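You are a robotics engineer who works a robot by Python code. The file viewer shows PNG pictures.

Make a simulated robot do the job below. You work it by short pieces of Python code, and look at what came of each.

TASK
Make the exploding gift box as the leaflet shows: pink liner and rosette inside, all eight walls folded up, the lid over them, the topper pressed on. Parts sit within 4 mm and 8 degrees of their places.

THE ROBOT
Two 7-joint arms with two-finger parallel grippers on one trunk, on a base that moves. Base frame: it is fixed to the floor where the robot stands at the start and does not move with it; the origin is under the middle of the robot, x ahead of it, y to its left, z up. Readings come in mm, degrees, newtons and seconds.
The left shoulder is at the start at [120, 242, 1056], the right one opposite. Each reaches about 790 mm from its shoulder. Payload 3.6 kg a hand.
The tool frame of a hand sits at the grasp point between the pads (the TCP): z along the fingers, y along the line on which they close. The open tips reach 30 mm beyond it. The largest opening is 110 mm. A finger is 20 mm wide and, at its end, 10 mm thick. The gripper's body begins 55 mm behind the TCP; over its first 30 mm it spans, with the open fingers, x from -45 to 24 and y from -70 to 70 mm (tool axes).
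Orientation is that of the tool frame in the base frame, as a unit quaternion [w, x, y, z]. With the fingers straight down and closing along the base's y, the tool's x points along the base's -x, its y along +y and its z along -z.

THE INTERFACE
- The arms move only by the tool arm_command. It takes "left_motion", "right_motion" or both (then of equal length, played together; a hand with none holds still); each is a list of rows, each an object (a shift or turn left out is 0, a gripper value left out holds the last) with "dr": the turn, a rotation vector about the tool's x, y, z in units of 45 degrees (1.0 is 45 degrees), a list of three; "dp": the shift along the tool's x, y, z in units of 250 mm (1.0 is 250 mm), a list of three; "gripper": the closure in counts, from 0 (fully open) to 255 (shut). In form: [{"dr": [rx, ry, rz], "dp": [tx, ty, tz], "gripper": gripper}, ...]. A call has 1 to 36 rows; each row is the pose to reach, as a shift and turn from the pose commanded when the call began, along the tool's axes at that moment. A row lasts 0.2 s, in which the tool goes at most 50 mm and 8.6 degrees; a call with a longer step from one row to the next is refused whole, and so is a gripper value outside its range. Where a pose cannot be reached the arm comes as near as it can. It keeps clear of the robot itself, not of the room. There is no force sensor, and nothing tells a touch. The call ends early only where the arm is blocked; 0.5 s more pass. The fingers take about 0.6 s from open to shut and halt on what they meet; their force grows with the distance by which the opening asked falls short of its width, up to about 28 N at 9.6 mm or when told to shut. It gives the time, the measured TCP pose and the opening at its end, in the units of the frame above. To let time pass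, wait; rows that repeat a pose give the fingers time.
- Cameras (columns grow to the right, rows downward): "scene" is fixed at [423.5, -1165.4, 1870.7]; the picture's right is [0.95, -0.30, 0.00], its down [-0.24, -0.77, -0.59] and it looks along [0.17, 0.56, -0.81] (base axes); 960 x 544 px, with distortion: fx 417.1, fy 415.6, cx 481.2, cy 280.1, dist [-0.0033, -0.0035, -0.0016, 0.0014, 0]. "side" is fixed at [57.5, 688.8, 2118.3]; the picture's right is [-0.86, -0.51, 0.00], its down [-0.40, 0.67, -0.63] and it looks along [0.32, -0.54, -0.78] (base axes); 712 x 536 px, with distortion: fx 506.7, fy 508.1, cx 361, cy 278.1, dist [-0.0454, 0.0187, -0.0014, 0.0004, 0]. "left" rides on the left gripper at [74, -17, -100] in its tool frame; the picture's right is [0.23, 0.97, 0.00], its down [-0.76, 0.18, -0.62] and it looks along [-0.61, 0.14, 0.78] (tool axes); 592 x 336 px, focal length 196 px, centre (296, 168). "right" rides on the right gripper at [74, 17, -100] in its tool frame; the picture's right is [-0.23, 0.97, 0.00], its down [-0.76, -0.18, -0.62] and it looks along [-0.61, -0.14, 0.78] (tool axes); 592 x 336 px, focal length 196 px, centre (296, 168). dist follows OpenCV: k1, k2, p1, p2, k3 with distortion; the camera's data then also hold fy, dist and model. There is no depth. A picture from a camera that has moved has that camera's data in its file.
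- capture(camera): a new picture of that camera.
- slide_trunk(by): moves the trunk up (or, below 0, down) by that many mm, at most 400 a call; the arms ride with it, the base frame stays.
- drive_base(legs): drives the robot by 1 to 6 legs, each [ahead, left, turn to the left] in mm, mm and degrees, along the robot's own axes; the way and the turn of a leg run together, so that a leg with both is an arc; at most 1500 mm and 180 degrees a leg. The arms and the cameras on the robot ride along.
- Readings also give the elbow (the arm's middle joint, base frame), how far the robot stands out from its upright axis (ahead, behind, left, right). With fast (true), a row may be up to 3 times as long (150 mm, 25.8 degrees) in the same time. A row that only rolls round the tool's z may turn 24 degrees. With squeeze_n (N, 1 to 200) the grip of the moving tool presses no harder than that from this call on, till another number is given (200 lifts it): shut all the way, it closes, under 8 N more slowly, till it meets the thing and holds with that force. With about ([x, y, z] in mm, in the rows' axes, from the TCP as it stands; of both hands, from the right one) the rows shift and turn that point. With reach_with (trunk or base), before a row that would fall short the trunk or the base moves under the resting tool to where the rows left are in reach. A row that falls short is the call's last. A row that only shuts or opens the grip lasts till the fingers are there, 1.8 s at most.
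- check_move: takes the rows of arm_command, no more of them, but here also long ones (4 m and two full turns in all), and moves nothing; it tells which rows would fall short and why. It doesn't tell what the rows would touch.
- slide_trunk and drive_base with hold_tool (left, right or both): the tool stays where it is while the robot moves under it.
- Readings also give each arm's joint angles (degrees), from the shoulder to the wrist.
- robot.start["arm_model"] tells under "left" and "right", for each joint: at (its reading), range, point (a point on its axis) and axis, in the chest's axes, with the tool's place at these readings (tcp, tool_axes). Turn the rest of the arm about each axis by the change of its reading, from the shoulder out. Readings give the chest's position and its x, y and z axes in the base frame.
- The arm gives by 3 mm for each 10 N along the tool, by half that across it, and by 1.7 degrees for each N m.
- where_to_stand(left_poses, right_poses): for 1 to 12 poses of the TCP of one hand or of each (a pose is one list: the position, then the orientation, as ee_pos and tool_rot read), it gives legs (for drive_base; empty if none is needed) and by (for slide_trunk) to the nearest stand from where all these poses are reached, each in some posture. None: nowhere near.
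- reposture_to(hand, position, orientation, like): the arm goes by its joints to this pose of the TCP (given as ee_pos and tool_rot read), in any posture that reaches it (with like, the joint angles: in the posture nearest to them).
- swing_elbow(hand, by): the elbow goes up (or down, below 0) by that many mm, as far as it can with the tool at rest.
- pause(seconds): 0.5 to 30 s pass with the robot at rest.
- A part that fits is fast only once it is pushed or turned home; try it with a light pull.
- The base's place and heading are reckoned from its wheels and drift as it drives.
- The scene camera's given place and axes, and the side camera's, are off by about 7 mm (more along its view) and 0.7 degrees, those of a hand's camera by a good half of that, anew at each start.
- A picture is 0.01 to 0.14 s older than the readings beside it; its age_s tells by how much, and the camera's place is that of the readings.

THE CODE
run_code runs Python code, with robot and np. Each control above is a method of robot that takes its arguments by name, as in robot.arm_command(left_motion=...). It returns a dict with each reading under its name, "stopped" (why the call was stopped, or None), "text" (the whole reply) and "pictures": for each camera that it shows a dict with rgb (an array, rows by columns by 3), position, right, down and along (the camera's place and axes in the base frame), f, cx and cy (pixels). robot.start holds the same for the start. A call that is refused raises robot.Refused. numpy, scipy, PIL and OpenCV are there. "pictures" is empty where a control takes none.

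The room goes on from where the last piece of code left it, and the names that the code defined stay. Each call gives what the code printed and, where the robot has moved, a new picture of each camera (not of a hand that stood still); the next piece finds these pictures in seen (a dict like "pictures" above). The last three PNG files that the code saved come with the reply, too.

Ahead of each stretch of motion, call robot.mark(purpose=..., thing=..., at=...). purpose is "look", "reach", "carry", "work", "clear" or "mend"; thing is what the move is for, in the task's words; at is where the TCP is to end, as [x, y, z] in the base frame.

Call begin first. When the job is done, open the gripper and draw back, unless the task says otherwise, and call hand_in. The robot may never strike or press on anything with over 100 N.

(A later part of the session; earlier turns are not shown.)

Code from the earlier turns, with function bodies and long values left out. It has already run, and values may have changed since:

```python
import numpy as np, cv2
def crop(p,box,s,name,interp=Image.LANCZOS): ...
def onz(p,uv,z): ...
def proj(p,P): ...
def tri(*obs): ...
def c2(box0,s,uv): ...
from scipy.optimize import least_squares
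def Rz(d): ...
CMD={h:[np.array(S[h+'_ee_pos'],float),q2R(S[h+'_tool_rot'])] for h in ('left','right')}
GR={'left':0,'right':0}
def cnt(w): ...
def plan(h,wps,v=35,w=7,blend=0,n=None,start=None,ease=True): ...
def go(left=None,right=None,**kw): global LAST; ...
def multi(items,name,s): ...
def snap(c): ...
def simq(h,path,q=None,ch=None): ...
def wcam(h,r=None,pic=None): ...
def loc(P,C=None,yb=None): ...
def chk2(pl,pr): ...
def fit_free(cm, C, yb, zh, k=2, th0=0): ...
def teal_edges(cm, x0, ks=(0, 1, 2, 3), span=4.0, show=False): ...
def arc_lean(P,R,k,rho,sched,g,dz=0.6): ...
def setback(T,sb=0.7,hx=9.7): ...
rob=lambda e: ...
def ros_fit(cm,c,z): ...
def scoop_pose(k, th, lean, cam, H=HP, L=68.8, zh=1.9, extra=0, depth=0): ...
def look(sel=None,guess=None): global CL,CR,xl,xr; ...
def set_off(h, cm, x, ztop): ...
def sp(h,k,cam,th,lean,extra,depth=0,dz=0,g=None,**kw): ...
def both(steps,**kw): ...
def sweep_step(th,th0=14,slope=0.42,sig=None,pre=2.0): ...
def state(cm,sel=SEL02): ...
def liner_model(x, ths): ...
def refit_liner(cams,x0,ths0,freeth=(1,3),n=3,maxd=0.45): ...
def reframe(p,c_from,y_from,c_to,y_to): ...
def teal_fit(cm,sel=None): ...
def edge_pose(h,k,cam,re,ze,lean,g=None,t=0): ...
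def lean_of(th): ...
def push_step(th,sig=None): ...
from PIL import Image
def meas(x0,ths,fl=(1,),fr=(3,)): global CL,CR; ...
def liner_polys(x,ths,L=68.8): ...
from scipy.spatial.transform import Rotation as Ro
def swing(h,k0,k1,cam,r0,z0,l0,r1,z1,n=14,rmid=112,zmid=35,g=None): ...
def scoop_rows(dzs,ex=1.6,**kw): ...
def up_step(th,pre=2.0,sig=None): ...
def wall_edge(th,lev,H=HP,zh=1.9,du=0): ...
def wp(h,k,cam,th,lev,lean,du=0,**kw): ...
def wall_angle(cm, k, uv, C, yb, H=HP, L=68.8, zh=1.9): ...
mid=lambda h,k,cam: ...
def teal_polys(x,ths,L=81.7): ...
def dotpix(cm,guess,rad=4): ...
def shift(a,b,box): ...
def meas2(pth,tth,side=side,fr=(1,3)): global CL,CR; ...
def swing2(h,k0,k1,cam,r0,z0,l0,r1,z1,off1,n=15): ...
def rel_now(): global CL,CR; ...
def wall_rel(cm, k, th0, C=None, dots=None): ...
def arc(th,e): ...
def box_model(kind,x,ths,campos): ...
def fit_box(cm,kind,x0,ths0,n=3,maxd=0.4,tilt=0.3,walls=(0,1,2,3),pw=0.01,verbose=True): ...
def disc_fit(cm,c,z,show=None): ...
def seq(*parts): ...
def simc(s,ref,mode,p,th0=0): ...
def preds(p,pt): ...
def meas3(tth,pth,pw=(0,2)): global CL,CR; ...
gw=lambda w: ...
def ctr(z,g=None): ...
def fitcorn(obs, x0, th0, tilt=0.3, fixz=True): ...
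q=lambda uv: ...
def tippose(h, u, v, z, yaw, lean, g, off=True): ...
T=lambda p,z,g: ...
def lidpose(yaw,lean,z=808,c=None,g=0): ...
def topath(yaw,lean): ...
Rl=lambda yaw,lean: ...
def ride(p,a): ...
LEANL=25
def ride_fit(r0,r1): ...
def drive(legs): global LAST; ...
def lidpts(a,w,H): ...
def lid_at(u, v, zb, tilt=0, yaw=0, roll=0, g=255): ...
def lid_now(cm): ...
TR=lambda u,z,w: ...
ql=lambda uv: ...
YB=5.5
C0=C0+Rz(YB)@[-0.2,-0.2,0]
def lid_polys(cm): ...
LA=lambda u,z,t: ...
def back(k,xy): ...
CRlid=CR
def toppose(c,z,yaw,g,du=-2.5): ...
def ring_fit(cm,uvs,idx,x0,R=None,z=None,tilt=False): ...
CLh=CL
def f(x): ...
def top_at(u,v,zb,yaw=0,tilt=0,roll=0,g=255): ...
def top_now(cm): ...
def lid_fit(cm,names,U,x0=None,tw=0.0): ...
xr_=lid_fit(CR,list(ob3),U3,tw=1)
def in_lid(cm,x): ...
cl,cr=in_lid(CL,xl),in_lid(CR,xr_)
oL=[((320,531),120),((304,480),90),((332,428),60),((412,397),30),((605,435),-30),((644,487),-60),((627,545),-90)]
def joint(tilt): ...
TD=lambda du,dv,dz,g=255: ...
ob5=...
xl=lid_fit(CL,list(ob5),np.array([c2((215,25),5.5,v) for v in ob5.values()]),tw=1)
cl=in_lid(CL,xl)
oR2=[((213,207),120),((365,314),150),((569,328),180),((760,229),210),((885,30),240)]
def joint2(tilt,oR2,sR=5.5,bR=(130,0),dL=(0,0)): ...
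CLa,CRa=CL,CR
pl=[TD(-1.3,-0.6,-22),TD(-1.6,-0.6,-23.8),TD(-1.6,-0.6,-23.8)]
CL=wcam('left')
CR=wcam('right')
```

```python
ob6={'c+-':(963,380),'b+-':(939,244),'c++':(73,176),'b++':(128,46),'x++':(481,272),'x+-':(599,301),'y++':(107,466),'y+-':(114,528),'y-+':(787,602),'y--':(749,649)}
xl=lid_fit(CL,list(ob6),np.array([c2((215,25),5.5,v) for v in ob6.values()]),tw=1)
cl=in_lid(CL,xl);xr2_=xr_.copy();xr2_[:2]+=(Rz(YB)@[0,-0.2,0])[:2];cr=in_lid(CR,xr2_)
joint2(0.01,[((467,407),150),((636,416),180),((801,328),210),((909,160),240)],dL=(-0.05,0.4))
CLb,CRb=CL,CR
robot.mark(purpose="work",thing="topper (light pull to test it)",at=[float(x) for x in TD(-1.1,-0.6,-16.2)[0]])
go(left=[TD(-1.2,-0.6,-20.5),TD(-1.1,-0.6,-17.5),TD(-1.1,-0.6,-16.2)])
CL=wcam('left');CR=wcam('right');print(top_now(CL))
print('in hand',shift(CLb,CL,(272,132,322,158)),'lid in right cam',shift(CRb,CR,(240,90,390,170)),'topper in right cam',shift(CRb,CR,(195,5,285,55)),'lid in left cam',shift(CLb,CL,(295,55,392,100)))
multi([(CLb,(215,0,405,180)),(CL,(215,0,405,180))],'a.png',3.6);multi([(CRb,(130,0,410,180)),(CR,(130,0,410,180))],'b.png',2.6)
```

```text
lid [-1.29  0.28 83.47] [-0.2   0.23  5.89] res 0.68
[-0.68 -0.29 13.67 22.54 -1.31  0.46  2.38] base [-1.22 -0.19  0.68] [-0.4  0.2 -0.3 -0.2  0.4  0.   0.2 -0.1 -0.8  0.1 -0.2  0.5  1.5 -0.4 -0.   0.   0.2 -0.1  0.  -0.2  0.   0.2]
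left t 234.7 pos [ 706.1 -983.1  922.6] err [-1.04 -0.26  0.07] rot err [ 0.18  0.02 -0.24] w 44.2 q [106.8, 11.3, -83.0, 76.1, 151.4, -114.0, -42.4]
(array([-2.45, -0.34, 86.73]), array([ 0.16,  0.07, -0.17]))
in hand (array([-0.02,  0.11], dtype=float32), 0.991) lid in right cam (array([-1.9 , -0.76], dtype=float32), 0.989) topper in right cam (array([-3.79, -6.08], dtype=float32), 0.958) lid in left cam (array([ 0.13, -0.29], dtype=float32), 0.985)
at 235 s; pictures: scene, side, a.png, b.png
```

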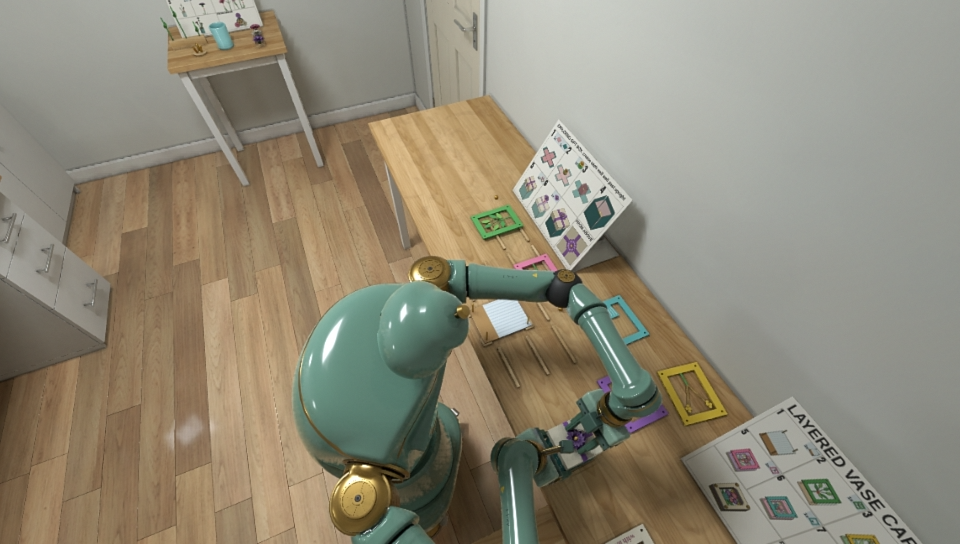

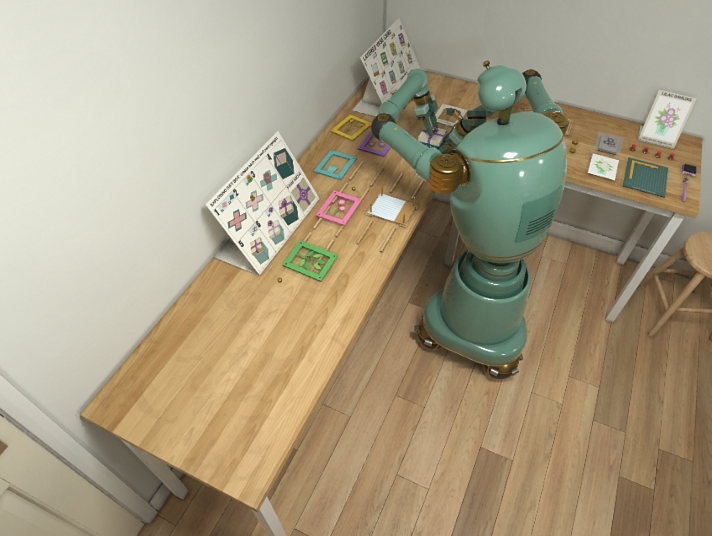

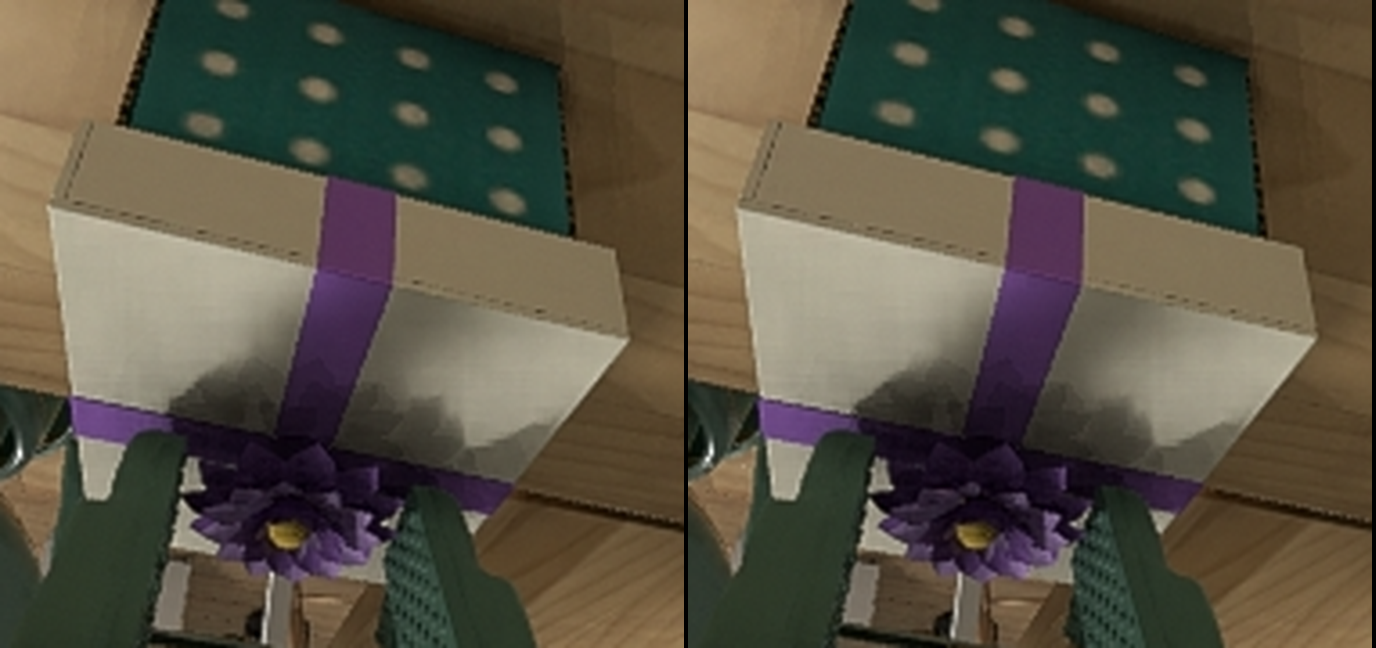

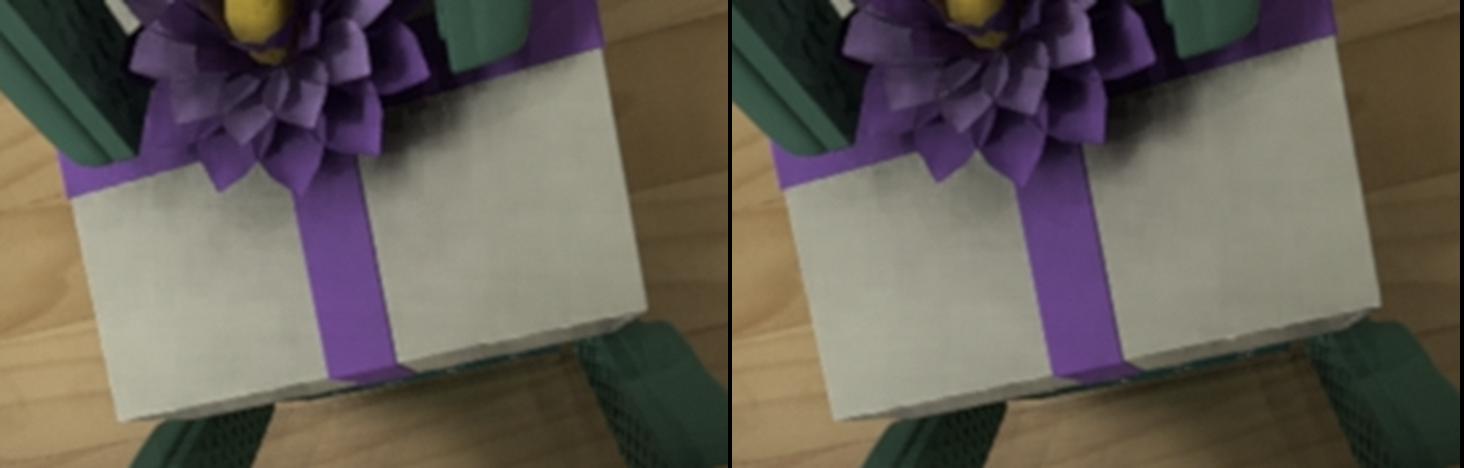

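```python
robot.mark(purpose="work",thing="lid with topper (press home)",at=[float(x) for x in TD(-0.8,-0.6,-21.5)[0]])
go(left=[TD(-0.7,-0.6,-18.3),TD(-0.7,-0.6,-20.5),TD(-0.8,-0.6,-21.6)])
CL=wcam('left');CR=wcam('right');print(top_now(CL))
print('lid in right cam vs seated',shift(CRlid,CR,(240,90,390,170)),shift(CRlid,CR,(360,5,390,60)),'topper vs pressed',shift(CRb,CR,(195,5,285,55)))
g60=cnt(62)
relL=[TD(-0.8,-0.6,-20.6,g60),TD(-0.8,-0.6,-20.4,g60)]
outL=plan('left',[tippose('left',14,0,132,0,LEANL,cnt(75)),tippose('left',85,55,185,6,LEANL-8,0)],start=relL[-1],v=34,w=5,blend=20)
r_now=(CMD['right'][0],CMD['right'][1],GR['right'])
relR=[r_now]*2+[(r_now[0],r_now[1],cnt(96)),(r_now[0]+Rz(YB)@[-6,0,0],r_now[1],cnt(108))]
outR=plan('right',[tippose('right',-66,0,45,0,-34,0),tippose('right',-80,-25,125,0,-29,0),tippose('right',-82,-75,175,0,-25,0)],start=relR[-1],v=34,w=5,blend=15)
print(len(outL),len(outR),chk2(relL+outL,relR+outR),simq('right',relR+outR),simq('left',relL+outL))
for p in relR+outR: print(loc(p[0]+30*p[1][:,2]).round(),round(110-p[2]*110/255))
```

```text
left t 235.4 pos [ 706.  -983.4  920. ] err [-1.44 -0.59  2.87] rot err [-0.13  0.01 -0.06] w 44.2 q [106.2, 11.4, -82.8, 76.1, 150.7, -113.6, -42.9]
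(array([-1.71, -1.28, 84.22]), array([-0.19,  0.1 , -0.07]))
lid in right cam vs seated (array([ 0.66, -1.54], dtype=float32), 0.995) (array([ 0.58, -1.17], dtype=float32), 0.96) topper vs pressed (array([-0.07, -2.41], dtype=float32), 0.978)
6 7 every row is in reach (array([ 130.,   49.,  -91.,  129., -112.,   91.,   21.]), 0.3) (array([ 120.,   21.,  -85.,   75.,  161., -125.,  -37.]), 0.0)
[-36.   0.  28.] 85
[-36.   0.  28.] 85
[-36.   0.  28.] 96
[-42.   0.  28.] 108
[-54.   0.  37.] 109
[-69.  -5.  62.] 110
[-74. -14.  91.] 110
[-79. -24. 119.] 110
[-81. -43. 143.] 110
[-82. -64. 164.] 110
[-82. -75. 175.] 110
at 235 s; pictures: scene, side
```

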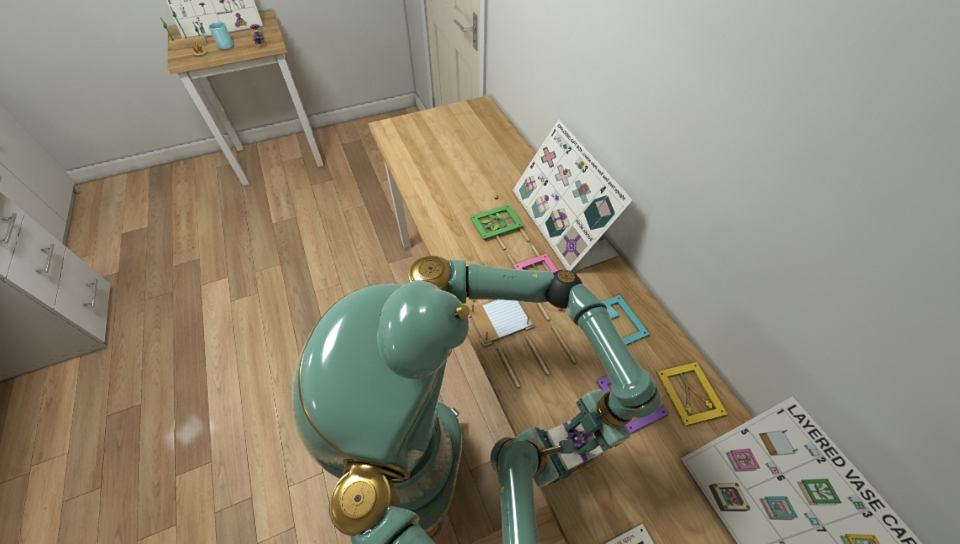

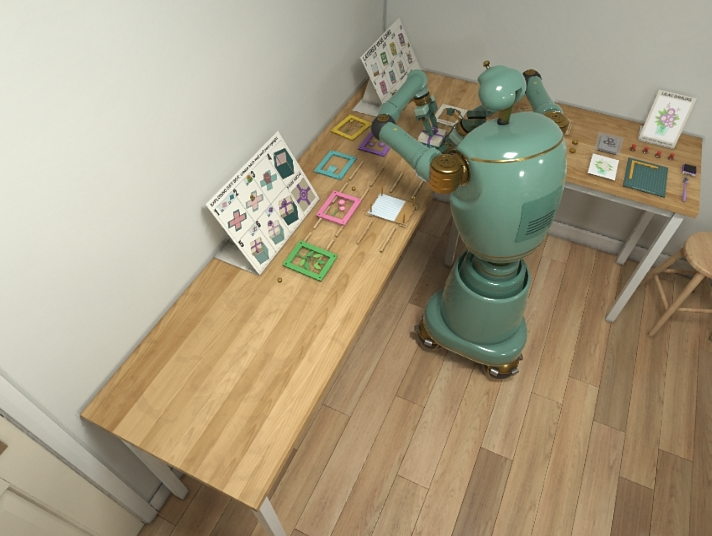

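```python
robot.mark(purpose="clear",thing="gift box",at=[float(x) for x in outL[-1][0]])
go(left=relL+outL,right=relR+outR)
CL=wcam('left');CR=wcam('right');S=snap('scene');D=snap('side')
def around(cm,P,w):
    uv=proj(cm,np.array([P]))[0];return (int(uv[0]-w),int(uv[1]-w),int(uv[0]+w),int(uv[1]+w))
bl,br=around(CL,C0+[0,0,55],70),around(CR,C0+[0,0,55],70);print(bl,br)
crop(CL,bl,7,'a.png');crop(CR,br,7,'b.png')
multi([(S,(535,400,615,480)),(D,(392,100,472,180))],'c.png',8)
```

```text
left t 238.3 pos [ 783.8 -919.1 1014.1] err [-1.58  0.03  0.11] rot err [-0.24  0.08  0.14] w 109.4 q [117.7, 21.2, -84.5, 75.1, 159.4, -124.5, -37.7]
right t 238.3 pos [  607.4 -1066.7  1001.6] err [-2.19  0.6  -0.59] rot err [ 0.25 -0.19  0.3 ] w 107.7 q [127.1, 49.8, -90.4, 129.6, -114.2, 90.6, 21.2]
(246, 50, 386, 190) (158, 1, 298, 141)
at 238 s; pictures: scene, right, left, side, a.png, b.png, c.png
```

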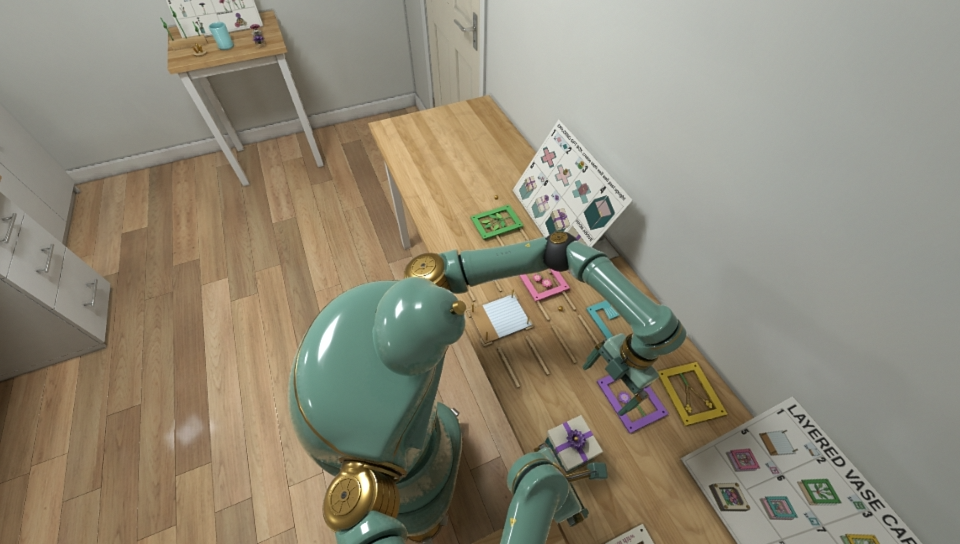

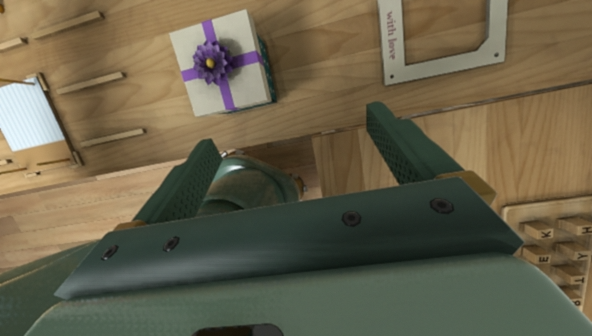

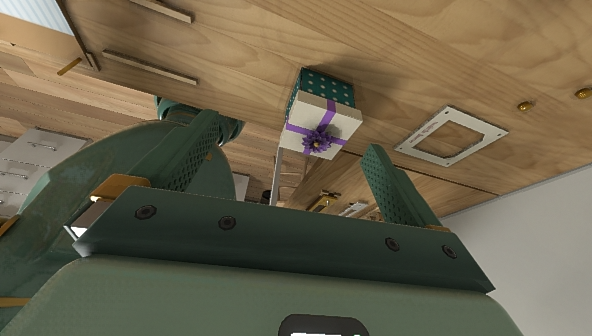

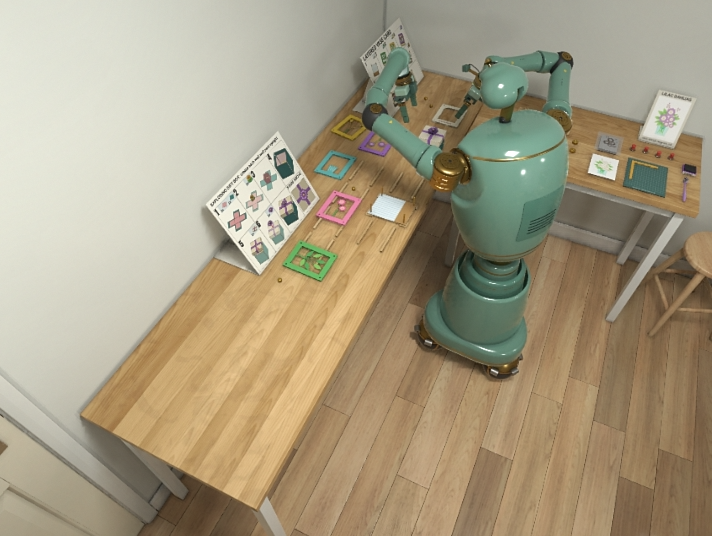

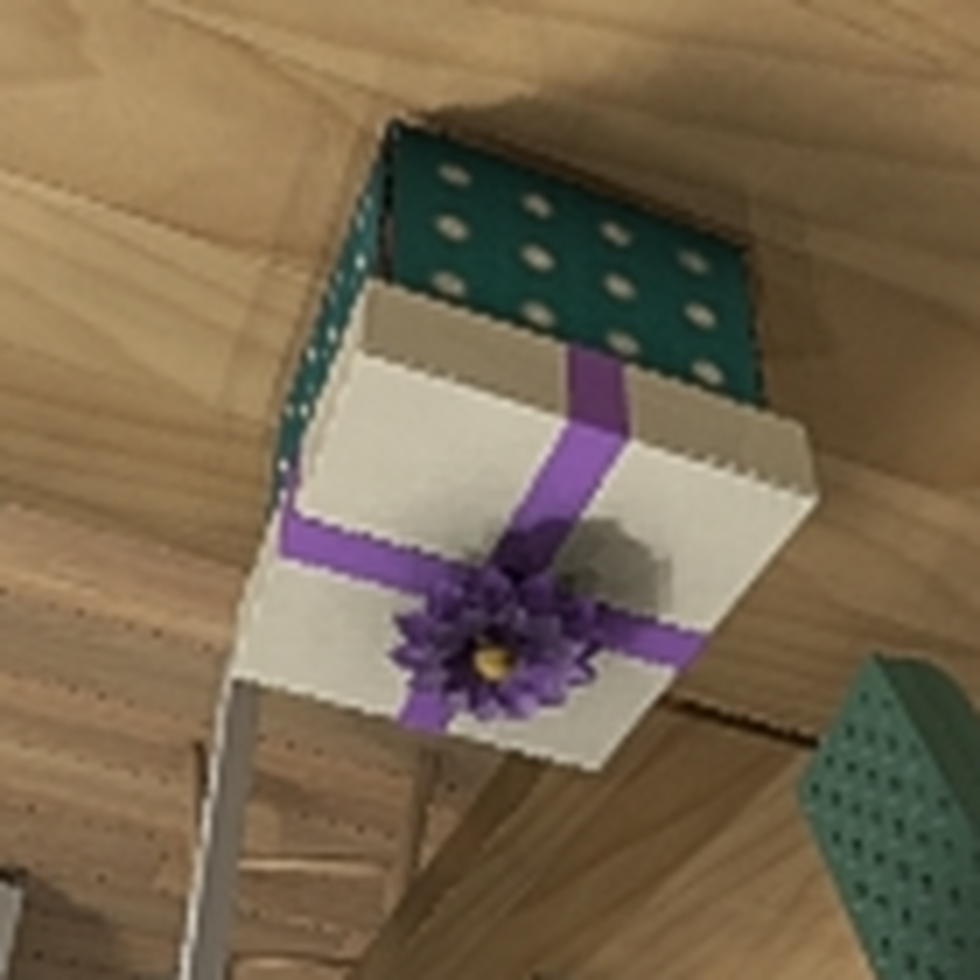

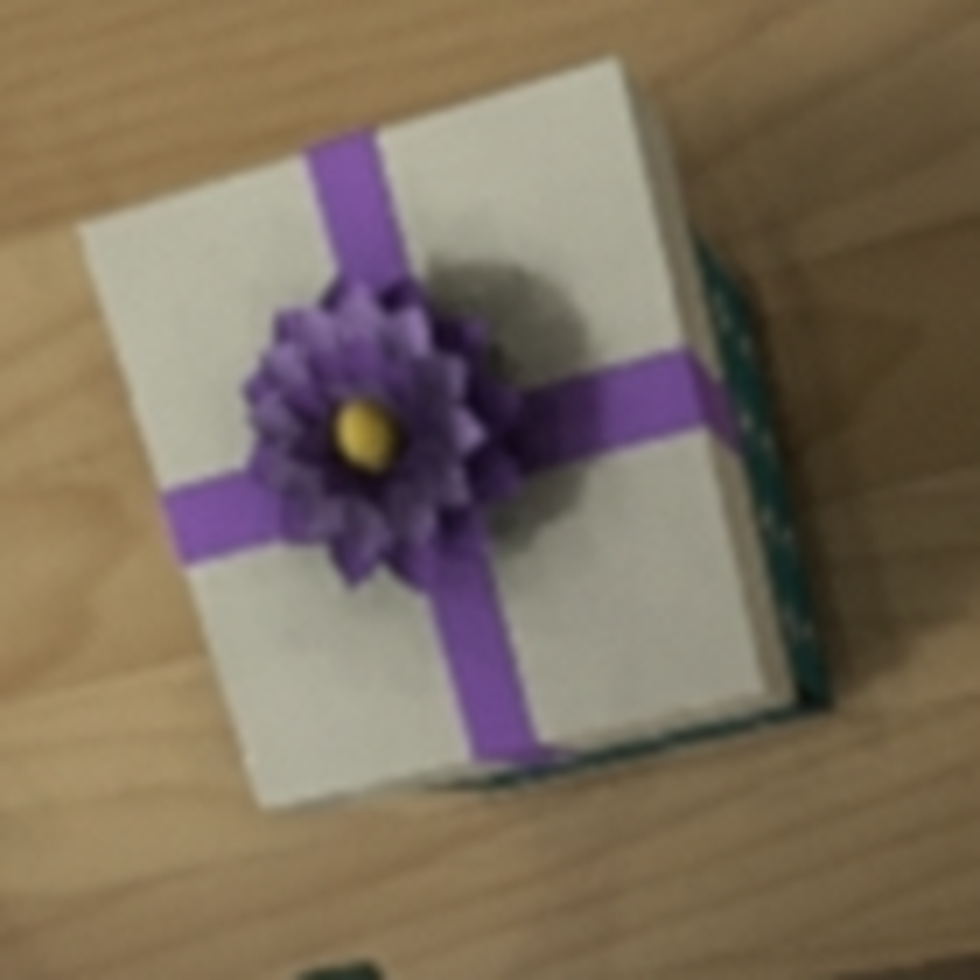

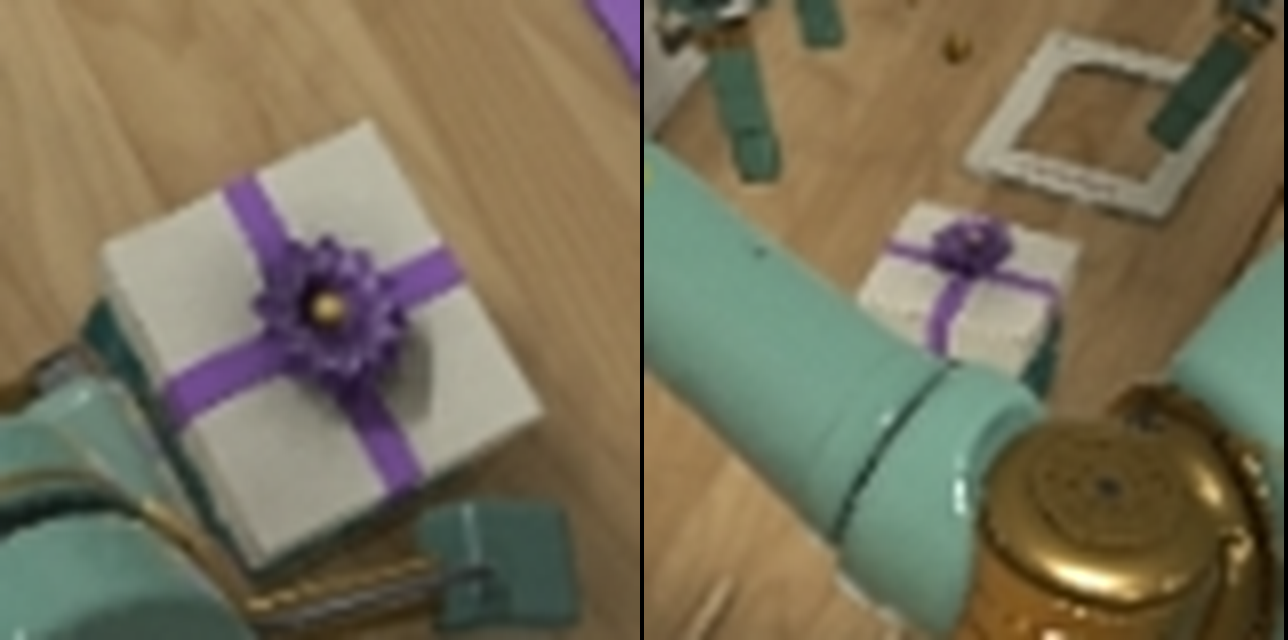

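```python
oa={'c++':(356,350),'c+-':(821,495),'b+-':(802,420),'c--':(598,771),'c-+':(236,680),'x++':(568,418),'x+-':(629,437),'x-+':(400,725),'x--':(444,736),'y++':(289,513),'y+-':(279,555),'y-+':(711,635),'y--':(684,669)}
xl=lid_fit(CL,list(oa),np.array([c2(bl[:2],7,v) for v in oa.values()]))
ob={'c++':(76,226),'c+-':(617,56),'c--':(761,692),'c-+':(261,808),'x++':(303,152),'x+-':(374,128),'x-+':(473,760),'x--':(538,745),'y++':(160,497),'y+-':(185,567),'y-+':(686,347),'y--':(705,427)}
xr_=lid_fit(CR,list(ob),np.array([c2(br[:2],7,v) for v in ob.values()]))
print('base corners L',[loc(onz(CL,c2(bl[:2],7,p),800.6)).round(1) for p in [(393,122),(750,248)]],'R',[loc(onz(CR,c2(br[:2],7,p),800.3)).round(1) for p in [(831,706),(745,293)]])
b,e=tri((CL,c2(bl[:2],7,(491,660))),(CR,c2(br[:2],7,(366,434))));print('bud',loc(b).round(1),e)
st=robot.start['pictures']
Image.fromarray(np.vstack([np.hstack([st['scene']['rgb'][:,330:860],S['rgb'][:,330:860]])])).save('a.png')
Image.fromarray(np.hstack([st['side']['rgb'][:330,190:],D['rgb'][:330,190:]])).resize((1566,495),Image.LANCZOS).save('b.png')
```

```text
lid [-0.26 -1.07 83.67] [-0.43  0.58  6.46] res 0.73
lid [-0.32 -0.01 83.19] [-0.61 -0.26  5.63] res 0.71
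base corners L [array([42.3, 41.2,  0.6]), array([ 43.5, -43.3,   0.6])] R [array([-40.9, -42.1,   0.3]), array([ 42.4, -42.8,   0.3])]
bud [ -0.8   0.4 101.3] [0.1, 0.1]
at 238 s; pictures: a.png, b.png
```

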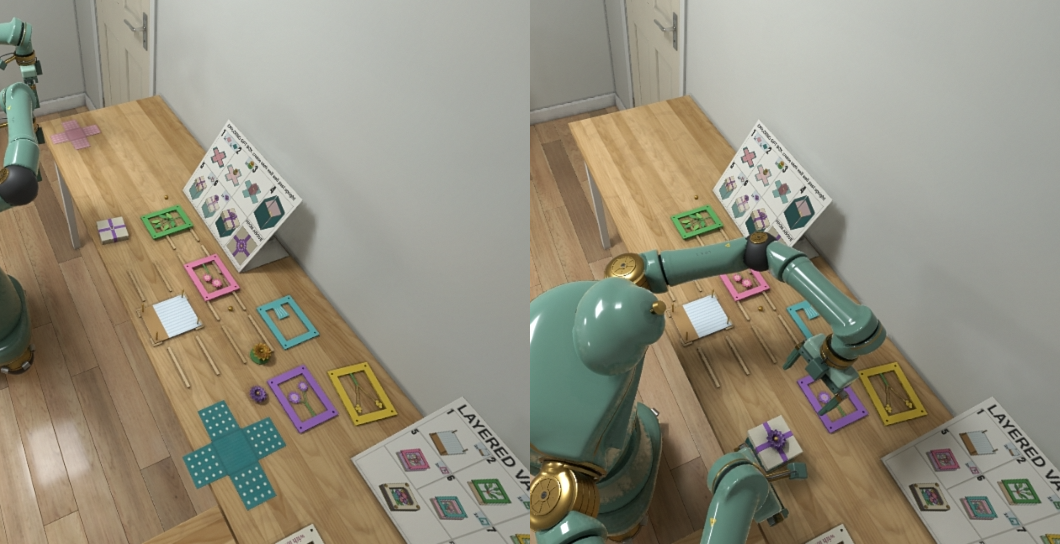

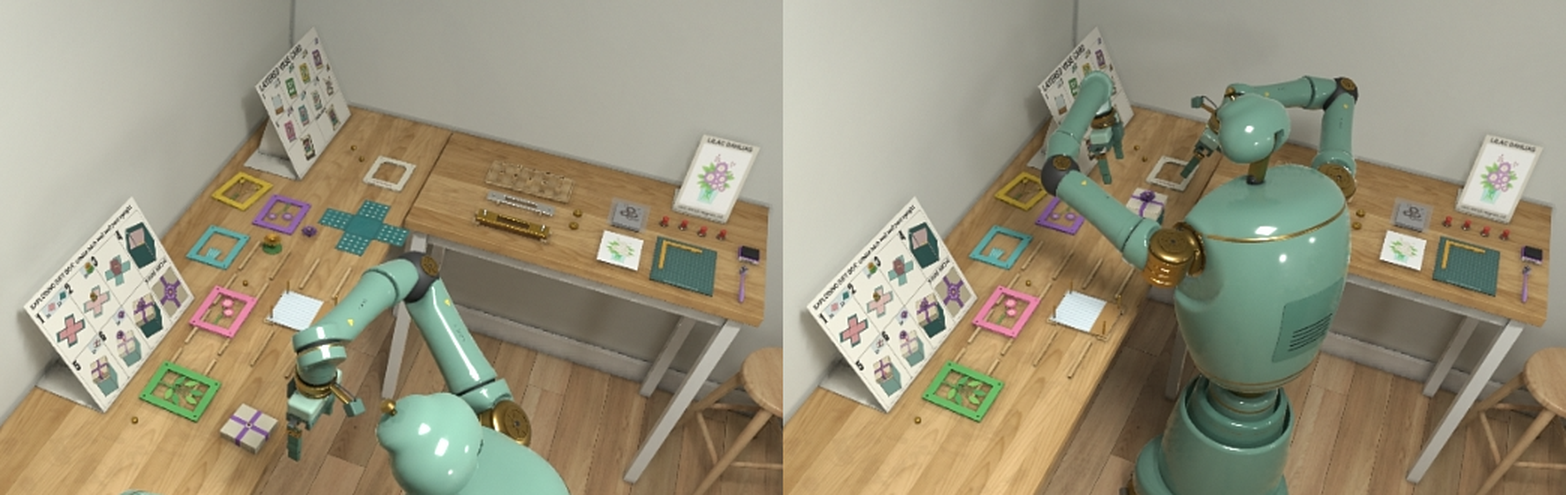

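Request:
hand_in()

```text
Handed in.
```

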